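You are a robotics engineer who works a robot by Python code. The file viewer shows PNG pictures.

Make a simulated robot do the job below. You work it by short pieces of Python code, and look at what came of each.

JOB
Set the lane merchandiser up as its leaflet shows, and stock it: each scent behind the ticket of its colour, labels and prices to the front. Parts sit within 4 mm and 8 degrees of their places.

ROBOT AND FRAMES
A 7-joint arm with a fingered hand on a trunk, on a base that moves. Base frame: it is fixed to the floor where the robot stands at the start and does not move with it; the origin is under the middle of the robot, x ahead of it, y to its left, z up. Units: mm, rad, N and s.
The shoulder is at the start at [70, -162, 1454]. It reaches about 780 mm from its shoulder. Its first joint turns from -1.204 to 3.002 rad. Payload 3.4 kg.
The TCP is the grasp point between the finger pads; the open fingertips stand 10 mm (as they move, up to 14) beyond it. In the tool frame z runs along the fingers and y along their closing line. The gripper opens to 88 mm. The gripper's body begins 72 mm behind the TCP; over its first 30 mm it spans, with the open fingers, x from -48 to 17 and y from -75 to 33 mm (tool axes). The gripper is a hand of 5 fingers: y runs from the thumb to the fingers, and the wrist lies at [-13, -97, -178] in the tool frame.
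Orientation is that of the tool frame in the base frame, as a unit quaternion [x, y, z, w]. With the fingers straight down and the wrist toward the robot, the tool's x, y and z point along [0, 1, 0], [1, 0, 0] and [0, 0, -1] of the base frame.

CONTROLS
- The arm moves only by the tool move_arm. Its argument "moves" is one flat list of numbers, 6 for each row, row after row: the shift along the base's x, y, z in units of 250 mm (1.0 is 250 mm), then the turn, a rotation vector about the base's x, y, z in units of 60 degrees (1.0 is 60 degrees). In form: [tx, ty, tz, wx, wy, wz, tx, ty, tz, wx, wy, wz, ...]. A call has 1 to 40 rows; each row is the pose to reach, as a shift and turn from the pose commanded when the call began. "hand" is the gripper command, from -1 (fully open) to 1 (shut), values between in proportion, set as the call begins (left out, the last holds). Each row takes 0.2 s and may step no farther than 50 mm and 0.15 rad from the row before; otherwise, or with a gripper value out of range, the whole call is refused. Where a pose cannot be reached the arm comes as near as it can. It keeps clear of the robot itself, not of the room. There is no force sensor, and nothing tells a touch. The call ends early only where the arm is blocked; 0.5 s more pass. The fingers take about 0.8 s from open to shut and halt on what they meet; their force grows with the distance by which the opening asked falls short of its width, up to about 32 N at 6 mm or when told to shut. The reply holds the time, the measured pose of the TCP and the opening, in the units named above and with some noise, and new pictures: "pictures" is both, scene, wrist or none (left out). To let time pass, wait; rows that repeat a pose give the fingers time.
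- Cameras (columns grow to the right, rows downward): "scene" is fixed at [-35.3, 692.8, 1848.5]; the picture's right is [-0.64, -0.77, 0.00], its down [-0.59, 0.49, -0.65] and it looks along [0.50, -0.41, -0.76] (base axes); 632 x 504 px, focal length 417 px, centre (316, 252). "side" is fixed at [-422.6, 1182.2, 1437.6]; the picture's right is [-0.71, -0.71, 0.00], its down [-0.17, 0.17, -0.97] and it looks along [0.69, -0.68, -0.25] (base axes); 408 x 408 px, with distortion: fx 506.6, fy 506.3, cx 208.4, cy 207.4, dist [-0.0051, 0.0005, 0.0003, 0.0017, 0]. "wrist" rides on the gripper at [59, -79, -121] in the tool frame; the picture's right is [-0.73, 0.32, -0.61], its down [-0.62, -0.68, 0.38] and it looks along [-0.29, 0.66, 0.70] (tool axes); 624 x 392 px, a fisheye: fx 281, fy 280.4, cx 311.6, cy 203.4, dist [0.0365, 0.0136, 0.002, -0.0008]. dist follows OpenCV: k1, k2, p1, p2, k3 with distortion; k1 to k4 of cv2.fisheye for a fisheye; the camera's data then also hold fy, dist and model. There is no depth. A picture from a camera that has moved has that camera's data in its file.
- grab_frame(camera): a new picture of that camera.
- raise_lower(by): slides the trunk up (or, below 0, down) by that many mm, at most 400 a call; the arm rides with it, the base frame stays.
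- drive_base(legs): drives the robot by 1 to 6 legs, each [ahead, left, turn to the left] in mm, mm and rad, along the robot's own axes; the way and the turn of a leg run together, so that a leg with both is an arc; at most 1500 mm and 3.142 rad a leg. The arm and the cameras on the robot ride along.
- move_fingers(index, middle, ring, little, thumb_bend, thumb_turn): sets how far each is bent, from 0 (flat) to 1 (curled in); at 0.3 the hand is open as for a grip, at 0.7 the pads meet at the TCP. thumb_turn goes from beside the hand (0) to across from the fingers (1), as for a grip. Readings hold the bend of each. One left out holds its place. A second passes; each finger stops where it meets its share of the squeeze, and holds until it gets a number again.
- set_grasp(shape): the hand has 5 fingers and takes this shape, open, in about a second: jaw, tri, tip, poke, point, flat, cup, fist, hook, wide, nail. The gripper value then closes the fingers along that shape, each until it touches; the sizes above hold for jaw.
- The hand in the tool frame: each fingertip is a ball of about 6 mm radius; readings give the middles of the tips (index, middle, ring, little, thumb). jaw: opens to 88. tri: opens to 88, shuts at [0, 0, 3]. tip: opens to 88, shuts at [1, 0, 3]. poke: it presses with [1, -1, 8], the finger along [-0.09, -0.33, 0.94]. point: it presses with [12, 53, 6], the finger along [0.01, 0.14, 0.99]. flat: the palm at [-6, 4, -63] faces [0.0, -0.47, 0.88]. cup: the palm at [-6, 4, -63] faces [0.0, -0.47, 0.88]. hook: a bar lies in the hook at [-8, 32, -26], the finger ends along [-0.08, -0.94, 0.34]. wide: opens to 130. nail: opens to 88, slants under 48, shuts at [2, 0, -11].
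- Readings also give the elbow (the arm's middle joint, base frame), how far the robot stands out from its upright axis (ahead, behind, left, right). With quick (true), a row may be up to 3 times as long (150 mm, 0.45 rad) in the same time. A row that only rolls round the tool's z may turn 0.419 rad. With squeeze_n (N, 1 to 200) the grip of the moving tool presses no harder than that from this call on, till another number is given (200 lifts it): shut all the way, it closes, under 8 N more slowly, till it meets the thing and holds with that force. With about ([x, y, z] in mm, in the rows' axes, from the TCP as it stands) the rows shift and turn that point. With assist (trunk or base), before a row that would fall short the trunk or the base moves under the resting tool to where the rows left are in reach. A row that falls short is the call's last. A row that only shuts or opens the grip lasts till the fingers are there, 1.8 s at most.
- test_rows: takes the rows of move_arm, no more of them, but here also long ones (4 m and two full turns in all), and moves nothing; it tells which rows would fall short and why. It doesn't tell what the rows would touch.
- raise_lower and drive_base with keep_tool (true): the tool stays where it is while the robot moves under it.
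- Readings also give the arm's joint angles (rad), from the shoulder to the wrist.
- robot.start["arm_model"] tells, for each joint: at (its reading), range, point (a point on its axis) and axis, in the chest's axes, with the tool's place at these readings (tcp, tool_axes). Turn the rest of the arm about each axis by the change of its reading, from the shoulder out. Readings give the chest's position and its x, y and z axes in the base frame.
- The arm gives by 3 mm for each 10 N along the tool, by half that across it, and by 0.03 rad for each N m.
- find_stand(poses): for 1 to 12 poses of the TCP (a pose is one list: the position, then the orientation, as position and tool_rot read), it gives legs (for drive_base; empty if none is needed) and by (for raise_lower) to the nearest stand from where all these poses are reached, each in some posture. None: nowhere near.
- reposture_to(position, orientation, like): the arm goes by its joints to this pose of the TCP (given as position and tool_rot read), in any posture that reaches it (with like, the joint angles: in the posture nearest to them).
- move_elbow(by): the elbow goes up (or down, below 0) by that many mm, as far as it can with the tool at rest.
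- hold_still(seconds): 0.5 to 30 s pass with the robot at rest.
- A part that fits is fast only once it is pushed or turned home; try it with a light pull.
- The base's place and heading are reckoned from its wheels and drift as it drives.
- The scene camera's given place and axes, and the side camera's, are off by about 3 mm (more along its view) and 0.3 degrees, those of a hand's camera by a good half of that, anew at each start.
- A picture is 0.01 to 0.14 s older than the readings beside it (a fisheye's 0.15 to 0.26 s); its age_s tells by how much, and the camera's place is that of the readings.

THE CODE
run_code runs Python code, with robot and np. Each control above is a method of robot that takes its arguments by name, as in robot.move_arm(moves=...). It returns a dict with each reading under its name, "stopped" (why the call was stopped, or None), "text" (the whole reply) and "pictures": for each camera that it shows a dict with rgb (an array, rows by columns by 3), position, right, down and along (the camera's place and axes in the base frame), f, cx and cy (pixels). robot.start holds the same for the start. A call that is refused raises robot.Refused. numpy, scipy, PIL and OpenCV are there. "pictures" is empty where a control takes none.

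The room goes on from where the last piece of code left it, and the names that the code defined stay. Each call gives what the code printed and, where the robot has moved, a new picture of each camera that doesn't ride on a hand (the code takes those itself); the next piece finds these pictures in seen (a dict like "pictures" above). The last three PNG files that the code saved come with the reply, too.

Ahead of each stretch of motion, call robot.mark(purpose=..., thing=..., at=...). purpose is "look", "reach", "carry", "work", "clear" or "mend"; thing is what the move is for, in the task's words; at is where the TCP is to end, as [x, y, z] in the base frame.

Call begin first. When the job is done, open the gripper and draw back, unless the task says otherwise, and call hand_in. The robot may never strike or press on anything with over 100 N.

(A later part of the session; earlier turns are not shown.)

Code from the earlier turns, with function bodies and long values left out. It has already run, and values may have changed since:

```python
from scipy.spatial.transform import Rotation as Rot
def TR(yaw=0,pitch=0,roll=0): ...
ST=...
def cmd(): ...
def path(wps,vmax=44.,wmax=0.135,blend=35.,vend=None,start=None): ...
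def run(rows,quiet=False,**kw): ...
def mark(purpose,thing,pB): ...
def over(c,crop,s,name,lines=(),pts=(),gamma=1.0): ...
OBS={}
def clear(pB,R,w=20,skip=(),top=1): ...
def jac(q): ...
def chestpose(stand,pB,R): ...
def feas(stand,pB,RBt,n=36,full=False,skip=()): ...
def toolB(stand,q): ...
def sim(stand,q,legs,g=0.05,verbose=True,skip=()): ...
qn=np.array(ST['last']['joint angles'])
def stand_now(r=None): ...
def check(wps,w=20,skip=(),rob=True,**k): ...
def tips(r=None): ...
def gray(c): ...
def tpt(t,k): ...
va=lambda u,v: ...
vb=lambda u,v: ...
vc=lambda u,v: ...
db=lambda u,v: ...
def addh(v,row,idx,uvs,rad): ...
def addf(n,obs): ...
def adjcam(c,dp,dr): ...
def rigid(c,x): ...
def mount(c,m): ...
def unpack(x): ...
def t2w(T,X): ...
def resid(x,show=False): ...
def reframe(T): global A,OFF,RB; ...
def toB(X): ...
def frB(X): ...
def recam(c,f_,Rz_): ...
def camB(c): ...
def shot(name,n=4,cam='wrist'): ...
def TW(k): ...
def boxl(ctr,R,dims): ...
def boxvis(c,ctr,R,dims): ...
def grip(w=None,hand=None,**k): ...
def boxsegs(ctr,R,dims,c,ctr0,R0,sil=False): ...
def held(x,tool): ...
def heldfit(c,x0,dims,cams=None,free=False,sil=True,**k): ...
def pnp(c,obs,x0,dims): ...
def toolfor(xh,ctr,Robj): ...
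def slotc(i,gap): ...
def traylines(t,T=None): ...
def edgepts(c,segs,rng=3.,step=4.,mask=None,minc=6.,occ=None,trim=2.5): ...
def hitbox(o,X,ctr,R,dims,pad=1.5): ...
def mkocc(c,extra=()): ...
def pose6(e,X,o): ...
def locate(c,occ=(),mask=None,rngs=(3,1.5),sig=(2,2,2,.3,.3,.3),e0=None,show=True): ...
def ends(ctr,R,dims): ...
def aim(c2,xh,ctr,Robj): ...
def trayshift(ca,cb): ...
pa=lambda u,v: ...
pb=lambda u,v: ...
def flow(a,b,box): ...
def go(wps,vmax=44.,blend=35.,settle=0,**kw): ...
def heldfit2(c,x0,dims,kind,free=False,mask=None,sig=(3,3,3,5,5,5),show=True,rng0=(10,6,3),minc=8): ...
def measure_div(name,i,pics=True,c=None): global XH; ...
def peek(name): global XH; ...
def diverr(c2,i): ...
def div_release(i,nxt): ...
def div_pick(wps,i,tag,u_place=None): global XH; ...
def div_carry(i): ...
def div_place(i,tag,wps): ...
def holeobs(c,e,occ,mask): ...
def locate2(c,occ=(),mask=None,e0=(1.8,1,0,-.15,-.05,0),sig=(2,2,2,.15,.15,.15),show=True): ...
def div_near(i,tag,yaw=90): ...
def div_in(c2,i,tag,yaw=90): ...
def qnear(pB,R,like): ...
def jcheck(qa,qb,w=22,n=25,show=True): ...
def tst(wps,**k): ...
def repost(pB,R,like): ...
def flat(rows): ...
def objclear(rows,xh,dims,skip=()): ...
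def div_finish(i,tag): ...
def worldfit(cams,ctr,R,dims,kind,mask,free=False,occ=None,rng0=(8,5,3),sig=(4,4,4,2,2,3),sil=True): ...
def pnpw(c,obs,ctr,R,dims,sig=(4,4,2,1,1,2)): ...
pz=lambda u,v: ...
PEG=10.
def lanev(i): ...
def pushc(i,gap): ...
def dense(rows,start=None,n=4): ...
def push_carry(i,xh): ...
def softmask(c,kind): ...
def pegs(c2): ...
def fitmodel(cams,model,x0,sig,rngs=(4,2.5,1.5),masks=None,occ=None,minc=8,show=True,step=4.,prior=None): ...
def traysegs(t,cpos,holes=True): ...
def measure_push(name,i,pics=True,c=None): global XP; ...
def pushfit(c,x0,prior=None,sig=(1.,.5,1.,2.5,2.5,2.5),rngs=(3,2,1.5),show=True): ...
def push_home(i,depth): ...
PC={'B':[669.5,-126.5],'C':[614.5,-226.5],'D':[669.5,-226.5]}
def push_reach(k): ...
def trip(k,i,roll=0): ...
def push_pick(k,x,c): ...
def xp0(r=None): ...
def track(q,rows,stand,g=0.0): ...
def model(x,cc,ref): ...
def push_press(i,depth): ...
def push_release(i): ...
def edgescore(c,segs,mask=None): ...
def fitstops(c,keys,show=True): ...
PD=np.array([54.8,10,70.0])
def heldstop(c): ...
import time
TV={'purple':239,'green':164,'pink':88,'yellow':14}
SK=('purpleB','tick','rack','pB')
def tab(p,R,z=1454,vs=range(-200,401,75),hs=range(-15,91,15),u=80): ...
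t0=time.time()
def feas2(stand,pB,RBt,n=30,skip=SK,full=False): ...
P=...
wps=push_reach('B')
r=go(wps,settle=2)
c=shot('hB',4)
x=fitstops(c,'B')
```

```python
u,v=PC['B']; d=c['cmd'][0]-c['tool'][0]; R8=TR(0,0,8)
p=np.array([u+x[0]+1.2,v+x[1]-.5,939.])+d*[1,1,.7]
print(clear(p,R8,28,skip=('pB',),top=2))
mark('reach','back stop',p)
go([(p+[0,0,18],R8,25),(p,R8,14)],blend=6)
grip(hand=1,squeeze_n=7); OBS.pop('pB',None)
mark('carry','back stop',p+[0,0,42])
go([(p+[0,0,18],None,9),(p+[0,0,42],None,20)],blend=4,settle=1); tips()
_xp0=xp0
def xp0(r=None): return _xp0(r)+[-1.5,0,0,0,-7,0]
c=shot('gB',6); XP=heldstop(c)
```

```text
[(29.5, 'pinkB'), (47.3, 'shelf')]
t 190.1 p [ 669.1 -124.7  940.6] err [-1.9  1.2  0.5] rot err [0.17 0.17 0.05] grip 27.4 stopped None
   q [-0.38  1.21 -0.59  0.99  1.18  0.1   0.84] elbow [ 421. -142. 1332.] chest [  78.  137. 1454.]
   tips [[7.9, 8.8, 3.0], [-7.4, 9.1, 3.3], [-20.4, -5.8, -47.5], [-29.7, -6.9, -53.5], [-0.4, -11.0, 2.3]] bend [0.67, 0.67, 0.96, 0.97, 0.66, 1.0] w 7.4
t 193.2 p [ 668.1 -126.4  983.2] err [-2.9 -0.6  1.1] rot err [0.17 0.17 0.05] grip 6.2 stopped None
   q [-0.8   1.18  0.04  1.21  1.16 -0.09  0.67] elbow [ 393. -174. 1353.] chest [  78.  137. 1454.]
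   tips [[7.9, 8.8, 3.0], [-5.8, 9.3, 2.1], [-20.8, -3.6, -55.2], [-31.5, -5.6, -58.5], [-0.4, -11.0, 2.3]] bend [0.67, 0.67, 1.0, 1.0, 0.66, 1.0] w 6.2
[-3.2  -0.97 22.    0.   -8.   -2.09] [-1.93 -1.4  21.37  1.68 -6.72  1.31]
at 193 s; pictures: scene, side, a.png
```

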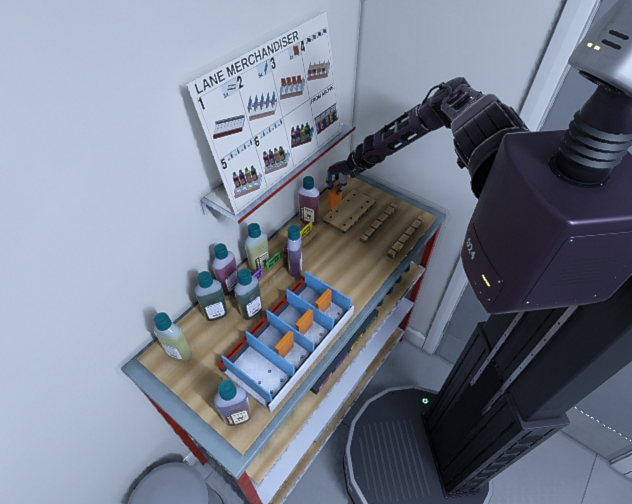

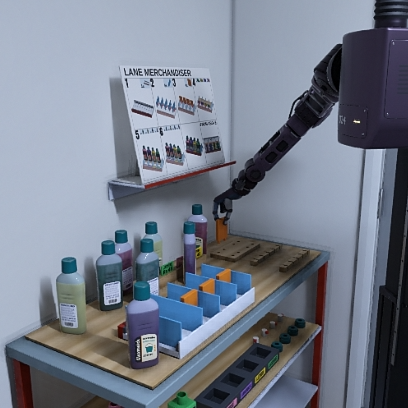

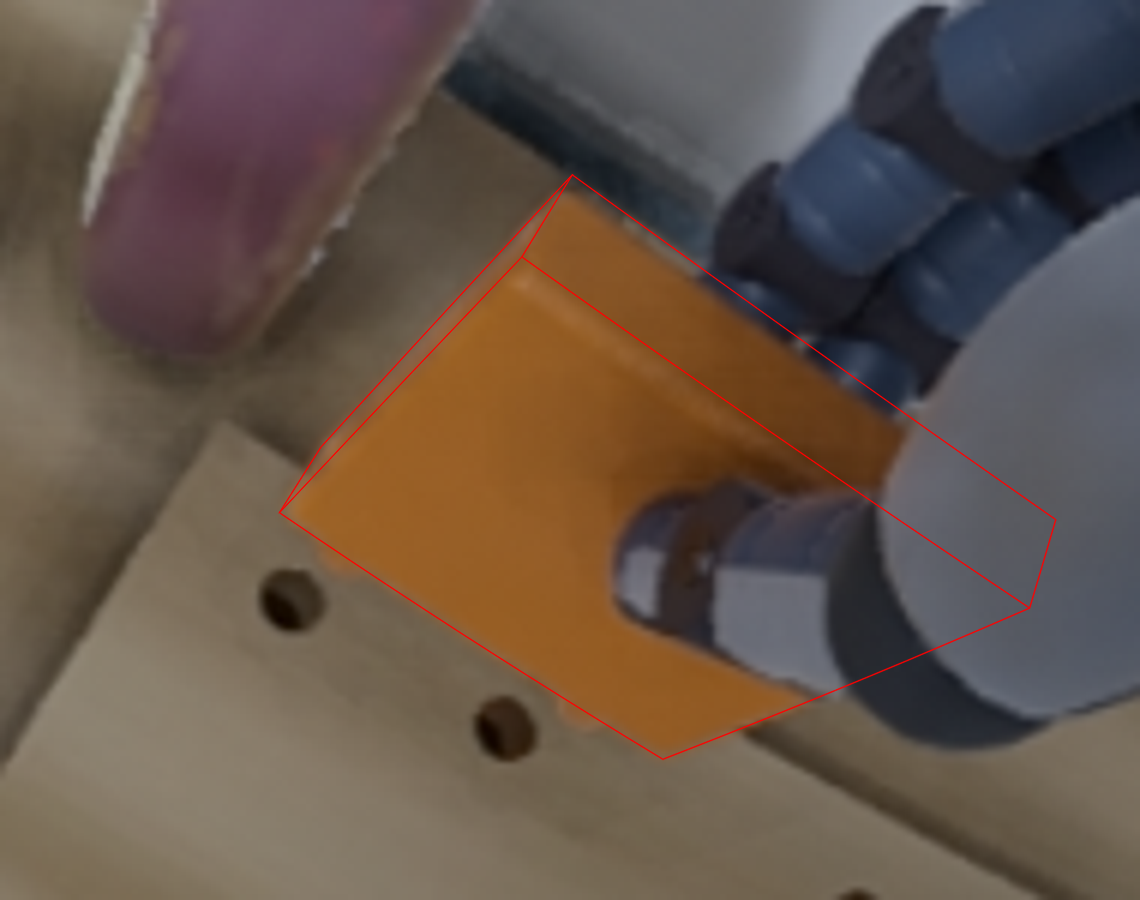

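```python
def xp0(r=None): return _xp0(r)+[-1.,0,2,0,-6,0]
XP=heldstop(c)
st=stand_now(); q0=np.array(ST['last']['joint angles']); p,R=cmd()
w1=[([600,-110,1005],TR(0,5,8)),([510,30,1040],TR(-5,12,8))]
check(w1,w=12,blend=25); print(objclear(dense(path(w1,blend=25)),XP+[0,0,5,0,0,0],PD+[0,0,10]))
q1=track(q0,path(w1,blend=25),st,.05)[-1]
S1=(78,115,55,1454); print(toolB(S1,q1)[0], clear(*toolB(S1,q1),12))
pt,Rt=toolfor(XP,pushc(3,PEG+12),TR(0))
legs=[('carry',[([485,250,1040],TR(0,14,8)),([480,pt[1]-30,1038],TR(0,10,8)),([477,pt[1],1028],TR(0,5,8),25),(pt+[0,0,25],Rt,25),(pt,Rt,20)]),('down',[(pt-[0,0,24],Rt)]),
      ('up',[(pt+[0,0,30],Rt),([500,300,1060],TR(0,15,5)),([560,150,1080],TR(0,20))]),
      ('Hp',[([590,239,990],TR(0,20)),([675,239,960],TR(0,20)),([675,239,926],TR(0,20))]),
      ('put',[([675,239,960],TR(0,20)),([590,200,990],TR(10,10)),([540,0,980],TR(60)),([530,-110,940],TR(90)),([530,-110,900],TR(90))]),
      ('get',[([530,-110,950],TR(90)),([530,-110,960],TR(0,0,5)),([530,-110,950],TR(-90,0,12)),([530,-110,900],TR(-90,0,12))]),
      ('L3',[([530,-110,950],TR(-90,0,12)),([540,100,1000],TR(-20,0,12)),([560,429,1000],TR(0,0,12)),([573,429,918],TR(0,0,12))])]
for S1 in ((78,115,55,1454),(78,100,58,1454)):
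    print(S1); sim(S1,q1,legs,skip=SK)
```

```text
[-2.7  -0.97 24.    0.   -7.   -2.09] [-2.09 -1.45 22.53  0.75 -6.98  1.42]
rows 8 marg -0.75 j 1 q2min 2.22 qend [-1.62  2.22  1.25  1.76  1.52  0.27  1.51] hand (35.1, 'pinkB') arm 104
   every row is in reach
(31.9, 'pinkB')
[ 522.29   88.93 1040.44] (72.1, 'purpleB')
(78, 115, 55, 1454)
carry 13 min marg -0.39 j 1 q [-0.37  1.47  0.69  1.    1.59 -0.07  1.06] elb [ 333.  134. 1160.] armclear 174 step 0.2
down 2 min marg 0.78 j 1 q [-0.37  1.45  0.68  0.9   1.57  0.01  1.1 ] elb [ 330.  138. 1160.] armclear 162 step 0.04
up 10 min marg 0.0 j 1 q [-1.15  2.09  1.09  1.81  1.57 -0.17  1.14] elb [ 375. -120. 1253.] armclear 170 step 0.17
Hp 8 min marg 0.06 j 1 q [-0.52  1.83  0.85  0.75  1.42  0.38  1.24] elb [ 398.   32. 1185.] armclear 114 step 0.18
put 17 min marg -0.91 j 6 q [-1.23  2.19  1.12  0.21  1.47  2.33  0.31] elb [ 392. -134. 1281.] armclear 121 step 0.22
get 28 min marg -0.85 j 6 q [-0.91  1.34  2.11  1.03  1.58  0.09  1.4 ] elb [ 232.   -6. 1157.] armclear 127 step 0.18
L3 22 min marg 0.05 j 1 q [-0.27  1.3   1.26  0.57  1.45  0.45  0.77] elb [ 322.  183. 1170.] armclear 134 step 0.17
(78, 100, 58, 1454)
carry 13 min marg -0.38 j 1 q [-0.36  1.48  0.72  0.98  1.6  -0.08  1.08] elb [ 337.  134. 1161.] armclear 174 step 0.21
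down 2 min marg 0.8 j 1 q [-0.35  1.46  0.71  0.87  1.58  0.    1.12] elb [ 334.  137. 1161.] armclear 162 step 0.04
up 10 min marg -0.01 j 1 q [-1.17  2.07  1.12  1.81  1.56 -0.19  1.14] elb [ 381. -121. 1251.] armclear 170 step 0.18
Hp 8 min marg 0.05 j 1 q [-0.54  1.84  0.89  0.74  1.43  0.36  1.25] elb [ 401.   30. 1185.] armclear 114 step 0.18
put 17 min marg -0.87 j 6 q [-1.31  2.17  1.18  0.27  1.49  2.29  0.32] elb [ 393. -143. 1284.] armclear 121 step 0.22
get 28 min marg -0.82 j 6 q [-0.91  1.32  2.15  1.04  1.57  0.08  1.41] elb [ 232.  -10. 1156.] armclear 127 step 0.17
L3 22 min marg 0.06 j 1 q [-0.25  1.31  1.3   0.55  1.44  0.46  0.78] elb [ 325.  181. 1172.] armclear 134 step 0.17
at 193 s; pictures: scene, side, a.png
```

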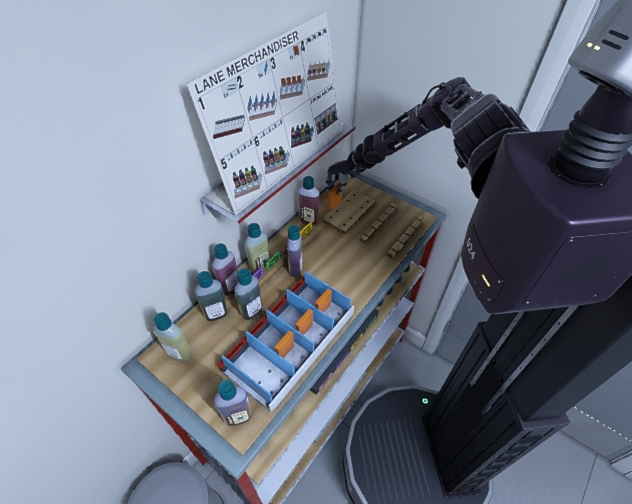

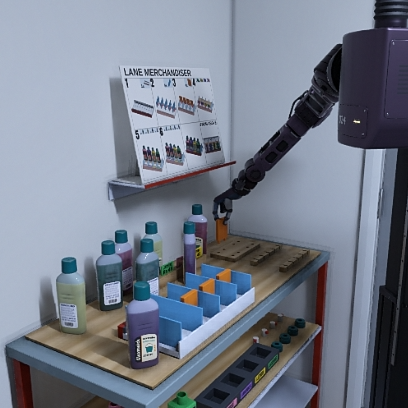

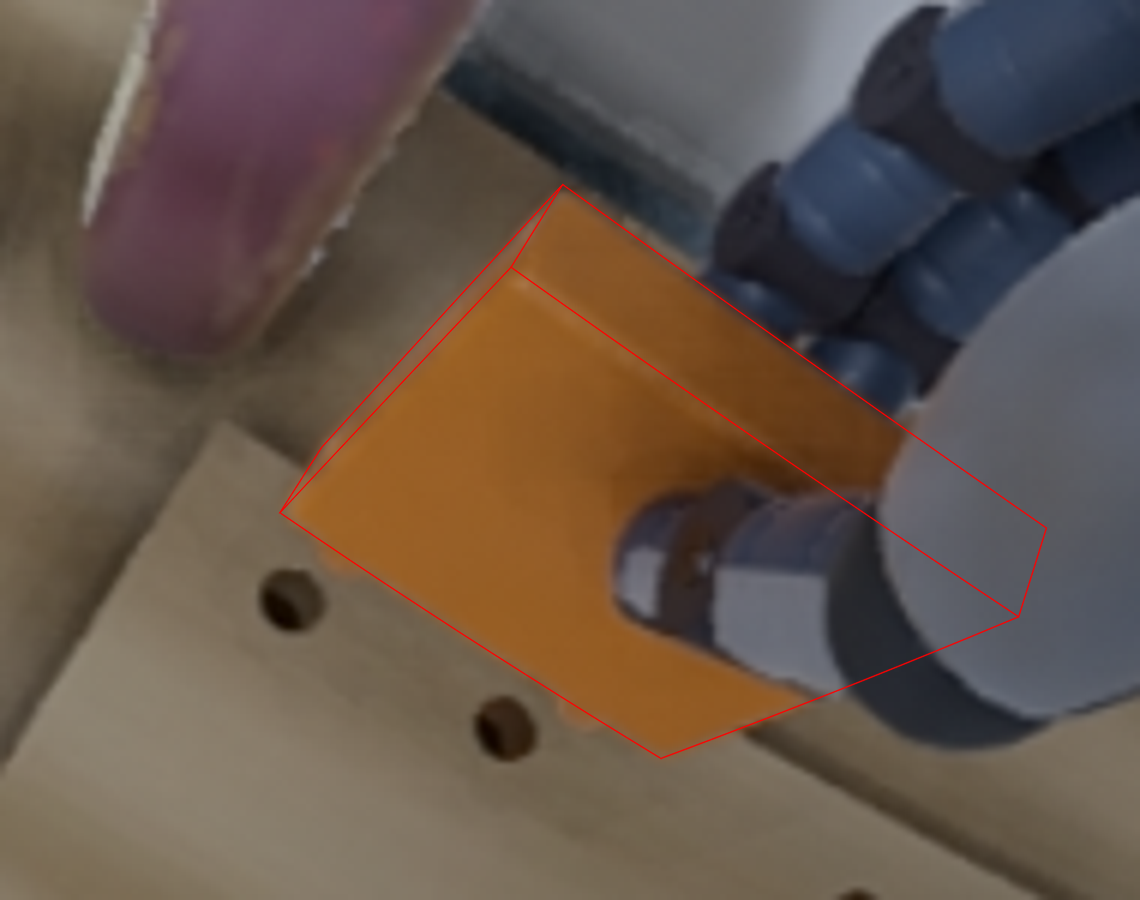

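```python
print(toolB(st,q0)[0],cmd()[0],q0)
print(track(q0,[cmd()],st,0.0),track(q0,[cmd()],st,0.05))
J,_,_=jac(q0); print(np.linalg.svd(J)[1])
```

```text
[132.8  406.05 983.66] [ 671.01 -125.88  982.03] [-0.8   1.18  0.04  1.21  1.16 -0.09  0.67]
[[-1.77  2.64  1.31  1.17  1.53  0.96  1.99]] [[-1.78  2.64  1.31  1.18  1.53  0.95  1.99]]
[1.84 1.52 1.42 0.29 0.26 0.15]
at 193 s; pictures: none, as the robot has not moved
```

```python
am=robot.start['arm_model']; print(type(am), (am.keys() if isinstance(am,dict) else len(am)))
js=am['joints'] if isinstance(am,dict) and 'joints' in am else am
q0=np.array([j['at'] for j in js]); print(q0)
qn=np.array(ST['last']['joint angles']); print(toolB(st,qn)[0],cmd()[0])
check(w1,w=12,blend=25,rob=False)
q1=track(qn,path(w1,blend=25),st,.05)[-1]
for S1 in ((78,115,55,1454),(78,100,58,1454)):
    print(S1,toolB(S1,q1)[0]); sim(S1,q1,legs,skip=SK)
```

```text
<class 'dict'> dict_keys(['at', 'range', 'point', 'axis', 'slides', 'tcp', 'tool_axes'])
Traceback (most recent call last):
  File "code132", line 3, in <module>
    q0=np.array([j['at'] for j in js]); print(q0)
                 ~^^^^^^
TypeError: string indices must be integers, not 'str'
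at 193 s; pictures: none, as the robot has not moved
```

```python
q0=np.array(am['at'],float); print(q0,am['slides'])
qn=np.array(ST['last']['joint angles']); print(toolB(st,qn)[0],cmd()[0])
check(w1,w=12,blend=25,rob=False)
q1=track(qn,path(w1,blend=25),st,.05)[-1]
for S1 in ((78,115,55,1454),(78,100,58,1454)):
    print(S1,toolB(S1,q1)[0]); sim(S1,q1,legs,skip=SK)
```

```text
[-0.21 -0.13 -1.15  1.68 -0.82 -1.41  1.12] [False, False, False, False, False, False, False]
[ 669.36 -127.63  983.84] [ 671.01 -125.88  982.03]
rows 8 marg 0.21 j 1 q2min 0.1 qend [-0.76  0.1   0.53  2.24  0.01 -0.79  0.73] hand (35.1, 'pinkB') arm 104
(78, 115, 55, 1454) [ 522.29   88.93 1040.44]
carry 13 min marg -0.19 j 2 q [ 0.13 -0.27  0.07  1.47 -0.76 -1.1   1.05] elb [ 222.  180. 1162.] armclear 174 step 0.18
down 2 min marg -0.1 j 2 q [ 0.14 -0.24  0.05  1.37 -0.77 -1.05  1.13] elb [ 232.  177. 1160.] armclear 162 step 0.04
up 10 min marg -0.09 j 2 q [-0.48  0.11  0.33  2.28 -0.46 -1.13  0.84] elb [ 219.  -39. 1170.] armclear 170 step 0.17
Hp 8 min marg 0.19 j 2 q [ 0.06  0.16  0.28  1.22 -0.8  -0.66  1.21] elb [ 323.   83. 1152.] armclear 114 step 0.18
put 17 min marg -0.12 j 1 q [-0.57  1.02 -0.54  0.69 -0.02  0.97  0.58] elb [ 417. -127. 1294.] armclear 121 step 0.22
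get 28 min marg -0.12 j 1 q [ 0.   -0.11  1.38  1.5  -0.63 -1.02  1.44] elb [ 250.   89. 1144.] armclear 127 step 0.19
L3 22 min marg -0.15 j 2 q [ 0.34 -0.12  0.3   1.05 -0.65 -0.79  1.05] elb [ 301.  203. 1173.] armclear 134 step 0.17
(78, 100, 58, 1454) [ 523.04   97.22 1040.44]
carry 13 min marg -0.19 j 2 q [ 0.15 -0.26  0.12  1.45 -0.77 -1.11  1.07] elb [ 226.  178. 1163.] armclear 174 step 0.19
down 2 min marg -0.09 j 2 q [ 0.16 -0.23  0.1   1.35 -0.78 -1.05  1.15] elb [ 235.  175. 1161.] armclear 162 step 0.04
up 10 min marg -0.09 j 2 q [-0.47  0.08  0.36  2.28 -0.47 -1.14  0.84] elb [ 221.  -41. 1168.] armclear 170 step 0.18
Hp 8 min marg 0.17 j 2 q [ 0.06  0.16  0.32  1.21 -0.81 -0.67  1.23] elb [ 325.   81. 1152.] armclear 114 step 0.18
put 17 min marg -0.14 j 1 q [-0.65  1.01 -0.5   0.74  0.04  0.93  0.56] elb [ 422. -134. 1299.] armclear 121 step 0.22
get 28 min marg -0.14 j 1 q [ 0.01 -0.12  1.42  1.52 -0.63 -1.03  1.46] elb [ 248.   85. 1144.] armclear 127 step 0.19
L3 22 min marg -0.17 j 2 q [ 0.37 -0.11  0.35  1.02 -0.67 -0.78  1.07] elb [ 303.  203. 1176.] armclear 134 step 0.17
at 193 s; pictures: none, as the robot has not moved
```

```python
def mapS(S,p,R):
    pc,Rc=chestpose(S,p,R); s=stand_now(); Rh=Rot.from_euler('z',s[2],degrees=True).as_matrix()
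    return Rh@pc+[s[0],s[1],s[3]],Rh@Rc
def tstS(S,pre,wl):
    """pre: waypoints from the present stand; wl: waypoints from stand S"""
    rows=[(np.array(w[0],float),w[1]) for w in pre]+[mapS(S,w[0],w[1]) for w in wl]
    r=robot.test_rows(moves=flat(rows)); t=r['text'].split('\n')[0]; print(len(pre),'+',len(wl),t[:330]); return t
wl=[w for _,l in legs for w in l]
for i,w in enumerate(wl): print(i+3,np.round(w[0]),end='; ')
print()
for S1 in ((78,115,55,1454),(78,100,58,1454),(78,130,52,1454)):
    print(S1); tstS(S1,w1,wl)
```

```text
3 [ 485  250 1040]; 4 [ 480.  399. 1038.]; 5 [ 477.  429. 1028.]; 6 [474. 429. 989.]; 7 [474. 429. 964.]; 8 [474. 429. 940.]; 9 [474. 429. 994.]; 10 [ 500  300 1060]; 11 [ 560  150 1080]; 12 [590 239 990]; 13 [675 239 960]; 14 [675 239 926]; 15 [675 239 960]; 16 [590 200 990]; 17 [540   0 980]; 18 [ 530 -110  940]; 19 [ 530 -110  900]; 20 [ 530 -110  950]; 21 [ 530 -110  960]; 22 [ 530 -110  950]; 23 [ 530 -110  900]; 24 [ 530 -110  950]; 25 [ 540  100 1000]; 26 [ 560  429 1000]; 27 [573 429 918]; 
(78, 115, 55, 1454)
2 + 25 would fall short: row 17, 22 (row 17: joint 1 at its end (1 is at the shoulder); short by 28.0 mm and 0.122 rad; another posture of the arm reaches the last pose; with assist the robot looks for a place from which the rows are in reach)
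(78, 100, 58, 1454)
2 + 25 would fall short: row 17, 22, 25, 26 (row 17: joint 1 at its end (1 is at the shoulder); short by 31.0 mm and 0.14 rad; another posture of the arm reaches the last pose; with assist the robot looks for a place from which the rows are in reach)
(78, 130, 52, 1454)
2 + 25 would fall short: row 17, 22 (row 17: joint 1 at its end (1 is at the shoulder); short by 25.0 mm and 0.105 rad; another posture of the arm reaches the last pose; with assist the robot looks for a place from which the rows are in reach)
at 193 s; pictures: scene, side
```

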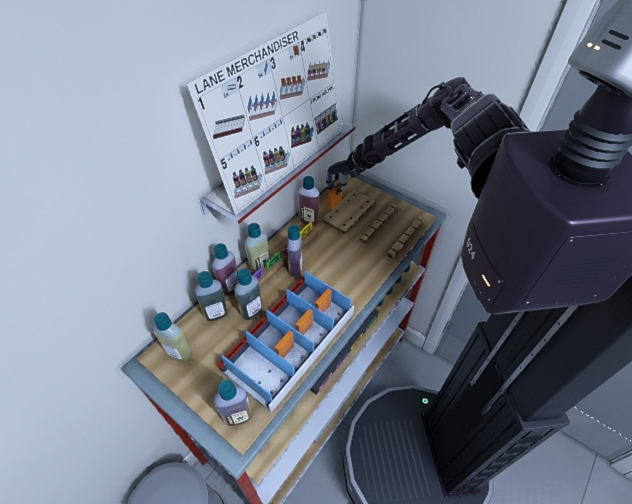

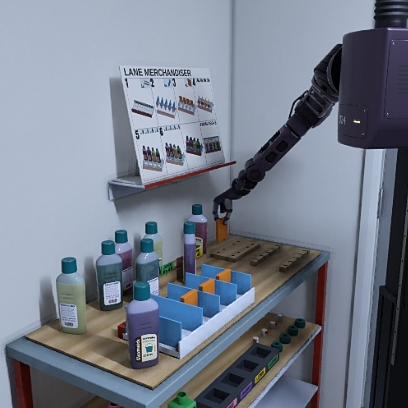

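```python
def cyc(ur,pm,um,zm,r1=0,r2=12,vr=-110):
    return [([590,239,990],TR(0,20)),([675,239,926],TR(0,20,r1)),([590,200,990],TR(5,15,r1)),([um,80,zm],TR(25,pm,r1)),([um,-20,zm],TR(50,pm,r1)),([(um+ur)/2,-80,zm-10],TR(75,pm/2,r1)),([ur,vr,940],TR(90,0,r1)),([ur,vr,900],TR(90,0,r1)),
            ([ur,vr,935],TR(90,0,r1)),([(um+ur)/2,vr,zm-10],TR(45,pm,3)),([um,vr,zm-10],TR(0,pm,6)),([(um+ur)/2,vr,zm-10],TR(-45,pm,9)),([ur,vr,935],TR(-90,0,r2)),([ur,vr,900],TR(-90,0,r2)),([ur,vr,940],TR(-90,0,r2)),
            ([um-10,0,970],TR(-55,pm,r2)),([540,150,1000],TR(-20,pm,r2)),([560,429,1000],TR(0,5,r2)),([573,429,918],TR(0,0,r2))]
pre=wl[:9]
for S1 in ((78,120,54,1454),(78,135,50,1454)):
  for a in ((530,15,570,960),(530,25,560,960),(530,0,590,955),(430,20,520,960)):
    print(S1,a,end=' '); tstS(S1,w1,pre+cyc(*a))
```

```text
(78, 120, 54, 1454) (530, 15, 570, 960) 2 + 28 would fall short: row 23 (row 23: the arm would meet the robot's body; short by 2.0 mm and 0.052 rad; another posture of the arm reaches the last pose; with assist the robot looks for a place from which the rows are in reach)
(78, 120, 54, 1454) (530, 25, 560, 960) 2 + 28 would fall short: row 23 (row 23: the arm would meet the robot's body; short by 9.0 mm and 0.506 rad; another posture of the arm reaches the last pose; with assist the robot looks for a place from which the rows are in reach)
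(78, 120, 54, 1454) (530, 0, 590, 955) 2 + 28 every row is in reach
(78, 120, 54, 1454) (430, 20, 520, 960) 2 + 28 would fall short: row 23 (row 23: the arm would meet the robot's body; short by 35.0 mm and 0.611 rad; another posture of the arm reaches the last pose; with assist the robot looks for a place from which the rows are in reach)
(78, 135, 50, 1454) (530, 15, 570, 960) 2 + 28 every row is in reach
(78, 135, 50, 1454) (530, 25, 560, 960) 2 + 28 would fall short: row 23 (row 23: the arm would meet the robot's body; short by 8.0 mm and 0.384 rad; another posture of the arm reaches the last pose; with assist the robot looks for a place from which the rows are in reach)
(78, 135, 50, 1454) (530, 0, 590, 955) 2 + 28 every row is in reach
(78, 135, 50, 1454) (430, 20, 520, 960) 2 + 28 would fall short: row 23 (row 23: the arm would meet the robot's body; short by 29.0 mm and 0.489 rad; another posture of the arm reaches the last pose; with assist the robot looks for a place from which the rows are in reach)
at 193 s; pictures: scene, side
```

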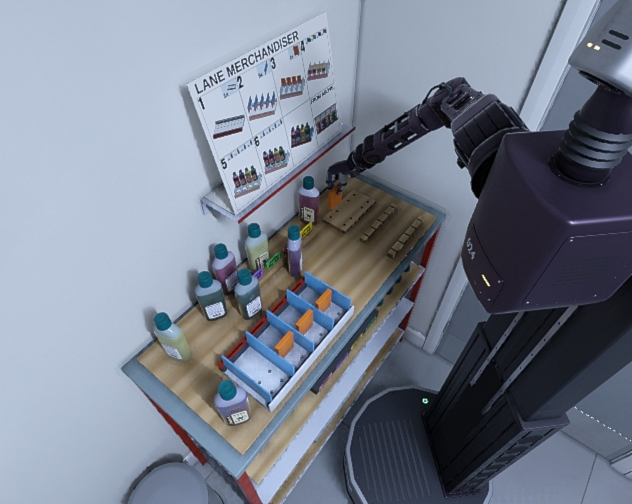

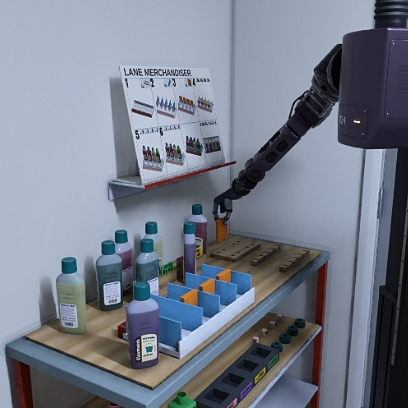

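```python
S0=stand_now(); print(S0)
tstS(S0,w1,pre+cyc(530,0,590,955))
pre2=[([500,250,1035],TR(0,10,12)),([500,pt[1]-40,1034],TR(0,8,12)),([490,pt[1]-2,1026],TR(0,4,10)),(pt+[4,0,35],Rt),(pt,Rt),(pt-[0,0,24],Rt),(pt+[0,0,20],Rt),([520,380,1000],TR(0,5,10))]
tstS(S0,w1,pre2+cyc(530,0,590,955))
for S1 in ((78,139,47,1454),(78,139,50,1454)):
    tstS(S1,w1,pre2+cyc(530,0,590,955))
```

```text
(np.float64(78.08577417617573), np.float64(137.34052439920578), np.float64(44.40173066730892), np.float64(1453.5648236193313))
2 + 28 every row is in reach
2 + 27 every row is in reach
2 + 27 every row is in reach
2 + 27 every row is in reach
at 193 s; pictures: scene, side
```

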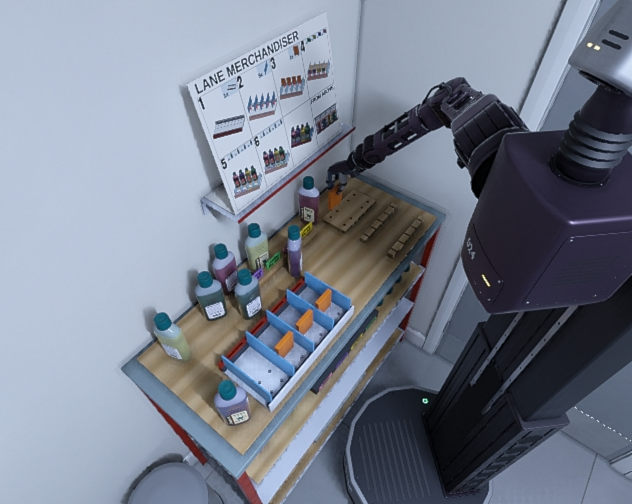

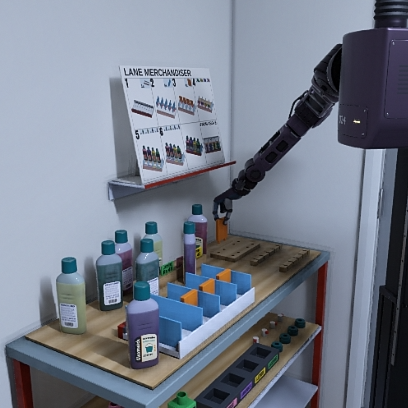

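```python
pt,Rt=toolfor(XP,pushc(3,PEG+12),TR(0)); pt=pt+[2,-1,1]
wps=[([590,-95,1005],TR(0,4,8)),([520,60,1034],TR(0,10,9)),([503,250,1036],TR(0,10,11)),([497,pt[1]-40,1034],TR(0,8,11)),([486,pt[1]-1,1026],TR(0,3,9),25),(pt+[1,0,25],Rt,25),(pt,Rt,20)]
check(wps,w=12,blend=14,rob=False); print(objclear(dense(path(wps,blend=14)),XP+[0,0,5,0,0,0],PD+[0,0,10]))
r,rows=tst(wps+[(pt-[0,0,26],Rt)],blend=14); print(len(rows),r['text'].split('\n')[0])
assert r['text'].startswith('every')
mark('carry','back stop',pt-[0,0,22])
r=go(wps,blend=14,settle=2); tips()
c=shot('mB1',6); XP=heldstop(c)
c2=measure_push('mB1',3,c=c)
```

```text
rows 20 marg 0.1 j 2 q2min -0.3 qend [ 0.12 -0.26 -0.14  1.43 -0.73 -1.12  1.07] hand (14.1, 'd3') arm 102
(8.7, 'd3')
21 every row is in reach
t 198.5 p [476.3 426.8 965.1] err [ 0.2 -0.9  0.4] rot err [ 0.03 -0.02  0.07] grip 5.0 stopped None
   q [ 0.19 -0.01 -0.46  1.45 -0.52 -1.3   1.32] elbow [ 289.  146. 1156.] chest [  78.  140. 1453.]
   tips [[7.9, 8.8, 3.0], [-8.1, 8.5, 3.9], [-20.8, -3.6, -55.2], [-30.6, -4.3, -60.6], [-0.2, -12.1, 2.5]] bend [0.68, 0.68, 1.0, 1.0, 0.68, 1.0] w 5.0
[-2.7  -1.72 24.    0.   -7.    1.07] [-2.22 -1.96 23.63  0.02 -6.59  3.37]
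   fit n [92] med|r| [0.12] sd [0.09 0.17 0.33 0.12 0.12 0.22]
   XP [-2.08 -2.15 23.36 -0.14 -6.61  3.39] | pegs [-0.68  0.75 13.86] [ 0.53  0.73 14.2 ] lean [0.75 0.51] | e [-0.11 -2.12 -1.54  0.07 -0.09 -0.08] tool-cmd [-1.96  1.2   1.85]
at 198 s; pictures: scene, side, a.png
```

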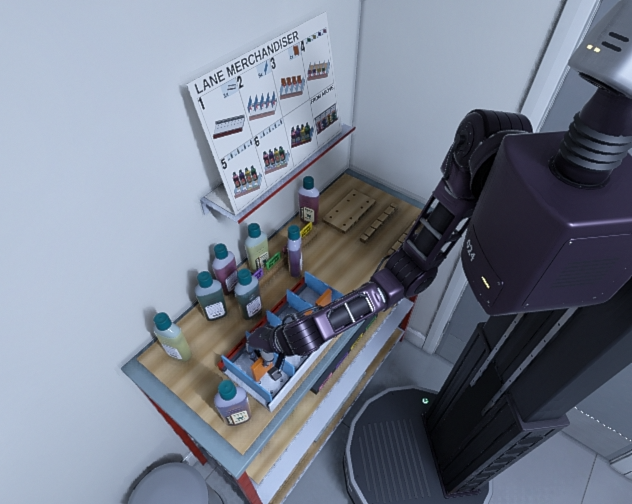

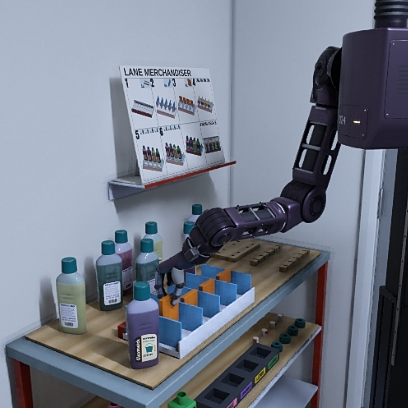

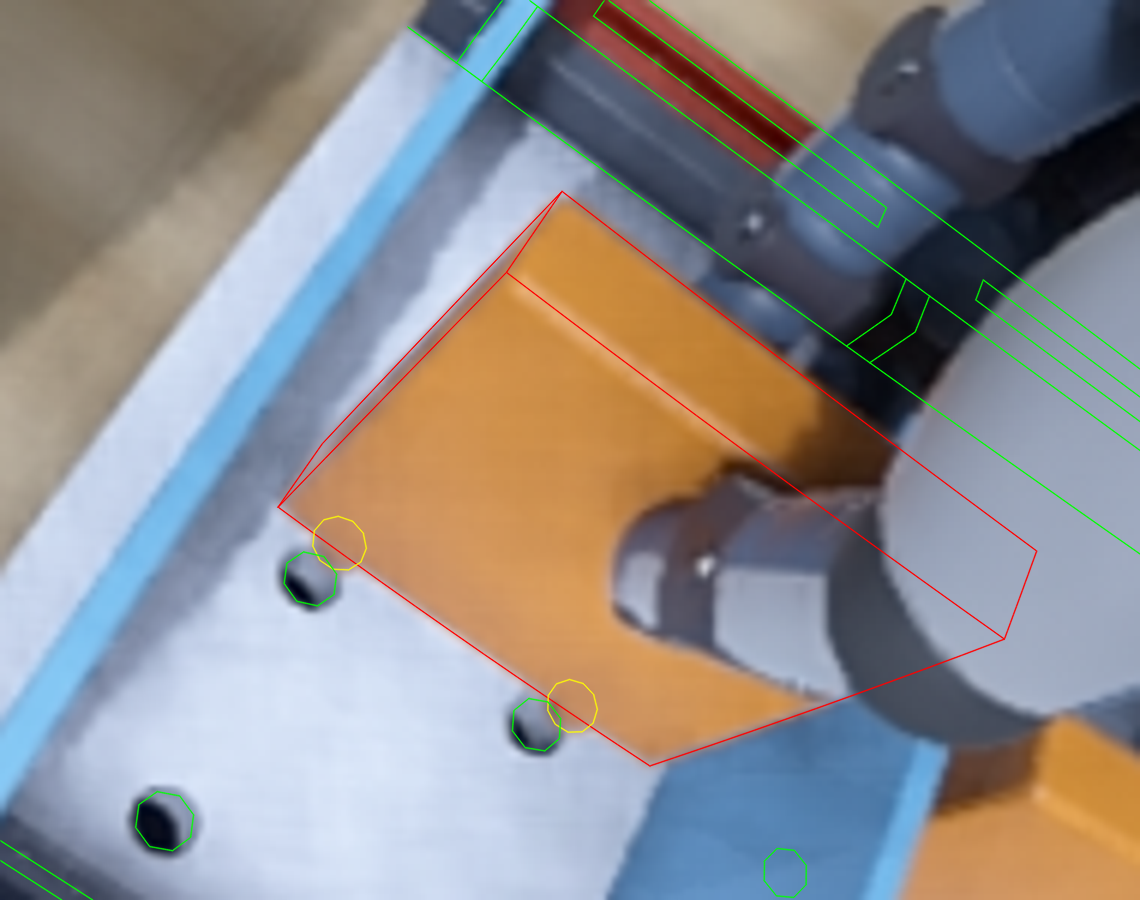

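```python
p,R=aim(c2,XP,pushc(3,PEG+3.5)+[-.5,.3,0],TR(0))
go([(p,R,8)],blend=0,settle=2); tips()
c2=measure_push('mB2',3)
```

```text
t 199.5 p [476.6 427.4 955.6] err [-0.  -0.6  1.5] rot err [-0.12 -0.09 -0.03] grip 5.3 stopped None
   q [ 0.2  -0.   -0.46  1.4  -0.49 -1.26  1.3 ] elbow [ 289.  148. 1157.] chest [  77.  141. 1453.]
   tips [[7.6, 8.7, 2.1], [-8.0, 8.2, 3.0], [-20.8, -3.6, -55.2], [-30.6, -4.3, -60.6], [-1.6, -11.6, 3.2]] bend [0.67, 0.68, 1.0, 1.0, 0.67, 1.0] w 5.3
   fit n [91] med|r| [0.18] sd [0.11 0.18 0.36 0.13 0.12 0.23]
   XP [-2.39 -2.26 22.95 -0.04 -7.74  1.72] | pegs [ 0.57 -0.03  4.73] [-0.44 -0.05  3.9 ] lean [-0.09 -1.32] | e [ 0.61 -2.77 -0.95 -0.03 -0.06  0.02] tool-cmd [-1.2   2.33  2.28]
at 199 s; pictures: scene, side, a.png
```

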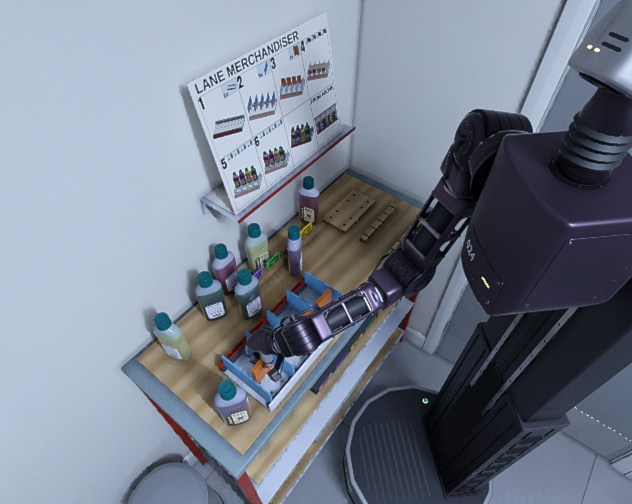

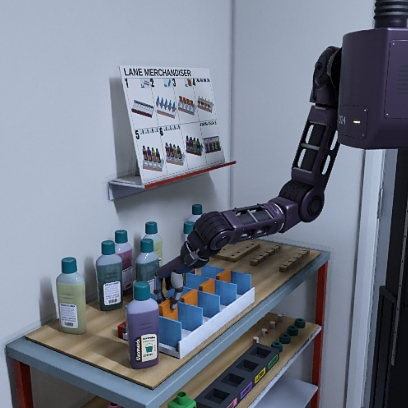

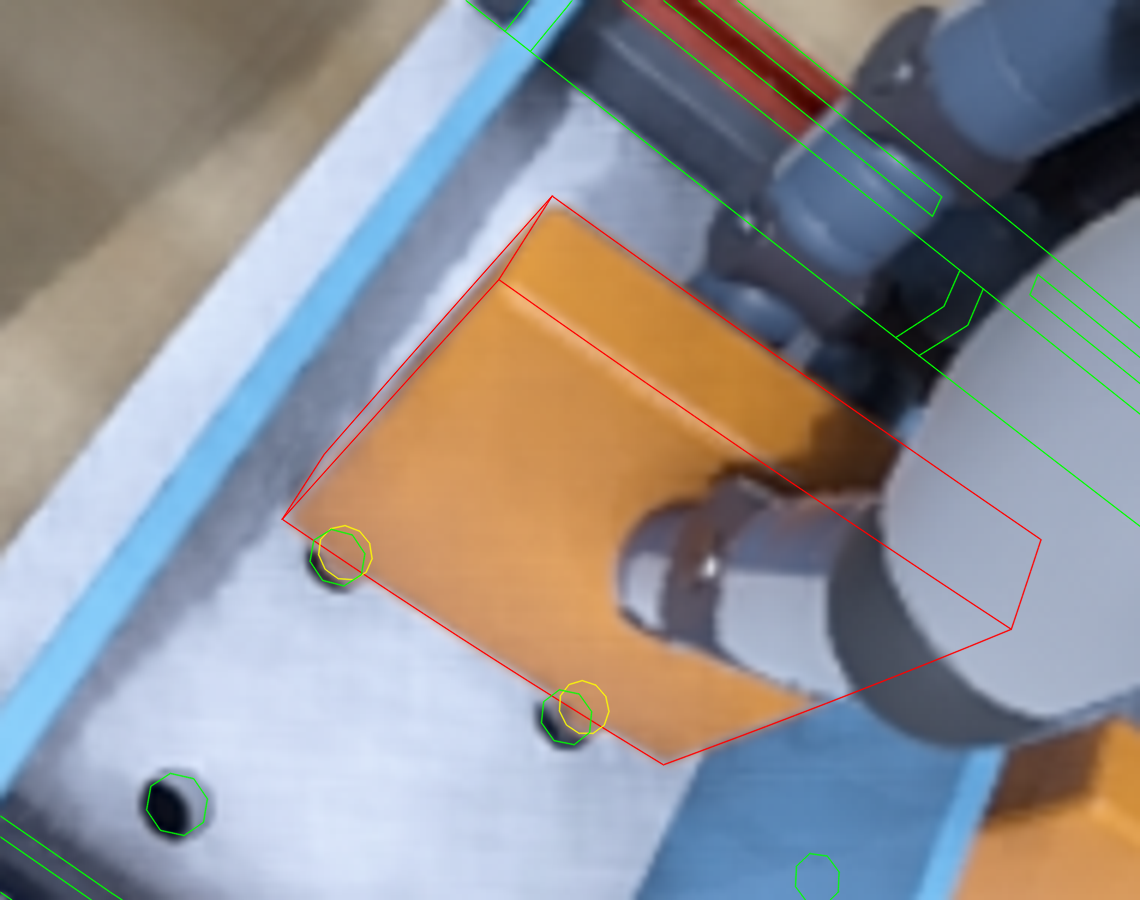

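```python
p,R=cmd(); p=p+[-.7,.4,0]
mark('work','back stop',p-[0,0,14])
run([(p-[0,0,d],R) for d in (1.5,3.5,6,8.5,8.5)]); tips()
c2=measure_push('mB3',3)
```

```text
t 200.5 p [475.  428.2 946.7] err [-0.9 -0.1  1.1] rot err [-0.12 -0.09 -0.03] grip 6.9 stopped None
   q [ 0.2  -0.01 -0.47  1.37 -0.5  -1.23  1.32] elbow [ 293.  146. 1153.] chest [  78.  141. 1453.]
   tips [[7.6, 8.7, 2.1], [-8.0, 8.2, 3.0], [-20.8, -3.6, -55.2], [-30.6, -4.3, -60.6], [0.0, -12.5, 2.6]] bend [0.67, 0.69, 1.0, 1.0, 0.66, 1.0] w 6.9
   fit n [97] med|r| [0.16] sd [0.11 0.18 0.36 0.13 0.11 0.21]
   XP [-2.07 -2.44 22.54 -0.05 -7.59  2.49] | pegs [-0.94  0.44 -3.46] [-1.46  0.43 -4.17] lean [-0.04 -1.13] | e [ 0.61 -2.67 -2.3   0.03 -0.03  0.04] tool-cmd [-1.63  1.97  2.22]
at 201 s; pictures: scene, side, a.png
```

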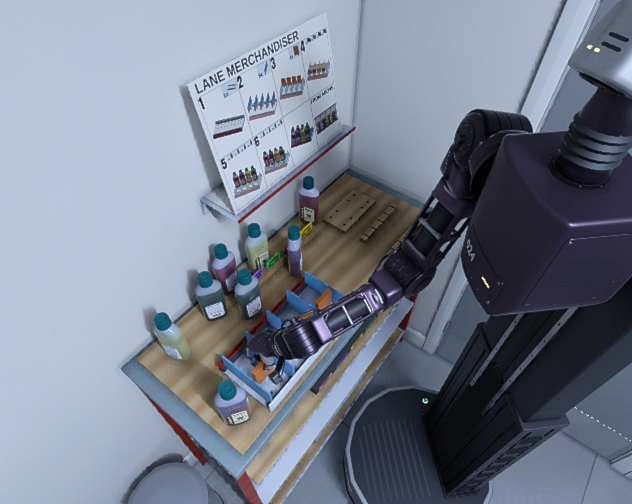

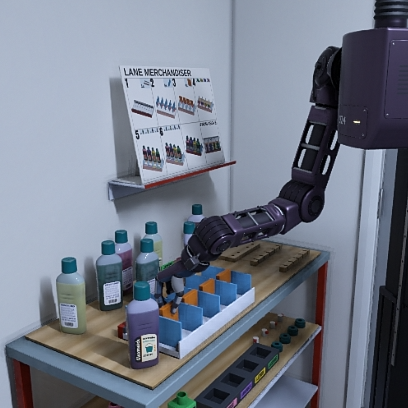

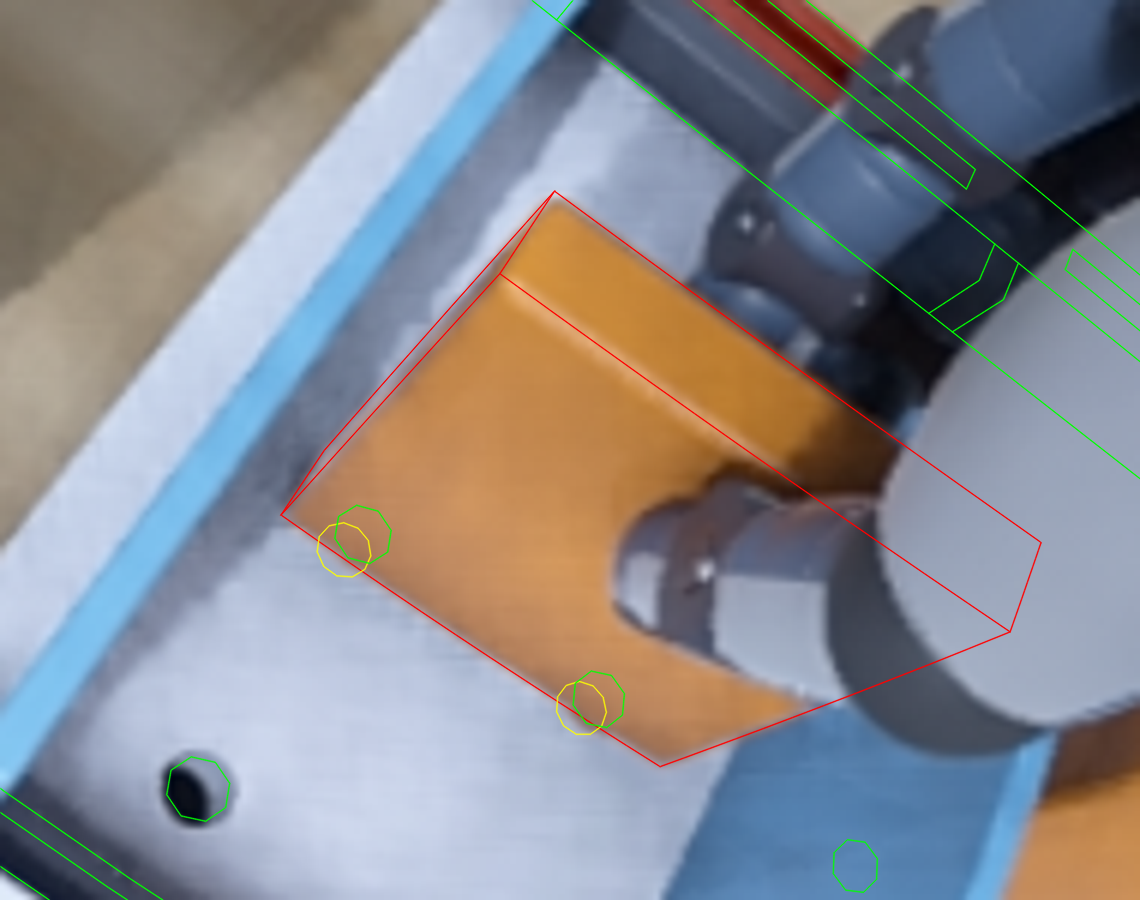

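```python
p,R=cmd(); p=p+[.4,0,0]
run([(p-[0,0,d],R) for d in (2.5,5.5,7.5,7.5)]); tips()
c2=measure_push('mB4',3)
if c2['err'][:,2].mean()<-8.2: push_release(3)
xp0=_xp0
```

```text
t 201.4 p [475.2 427.8 941.1] err [-1.2 -0.6  3. ] rot err [ 0.12 -0.2   0.13] grip 7.5 stopped None
   q [ 0.2  -0.01 -0.46  1.34 -0.51 -1.21  1.33] elbow [ 291.  147. 1158.] chest [  78.  140. 1454.]
   tips [[8.2, 7.6, 2.6], [-8.4, 6.7, 2.3], [-20.8, -3.6, -55.2], [-30.6, -4.3, -60.6], [0.1, -12.5, 2.0]] bend [0.68, 0.7, 1.0, 1.0, 0.65, 1.0] w 7.5
   fit n [98] med|r| [0.11] sd [0.1  0.18 0.34 0.13 0.1  0.17]
   XP [-1.81 -2.43 21.67 -0.13 -6.62  2.7 ] | pegs [-0.85  1.21 -8.2 ] [-1.26  1.21 -8.22] lean [-0.02 -0.05] | e [ 1.27 -1.13 -1.9   0.02 -0.    0.04] tool-cmd [-1.89  1.69  4.43]
   tips [[7.2, 20.0, 3.4], [-8.0, 20.6, 4.4], [-21.1, -5.4, -47.2], [-31.0, -6.4, -52.7], [-0.7, -21.1, 2.2]] bend [0.57, 0.57, 0.95, 0.97, 0.56, 1.0] w 29.3
at 203 s; pictures: scene, side, a.png
```

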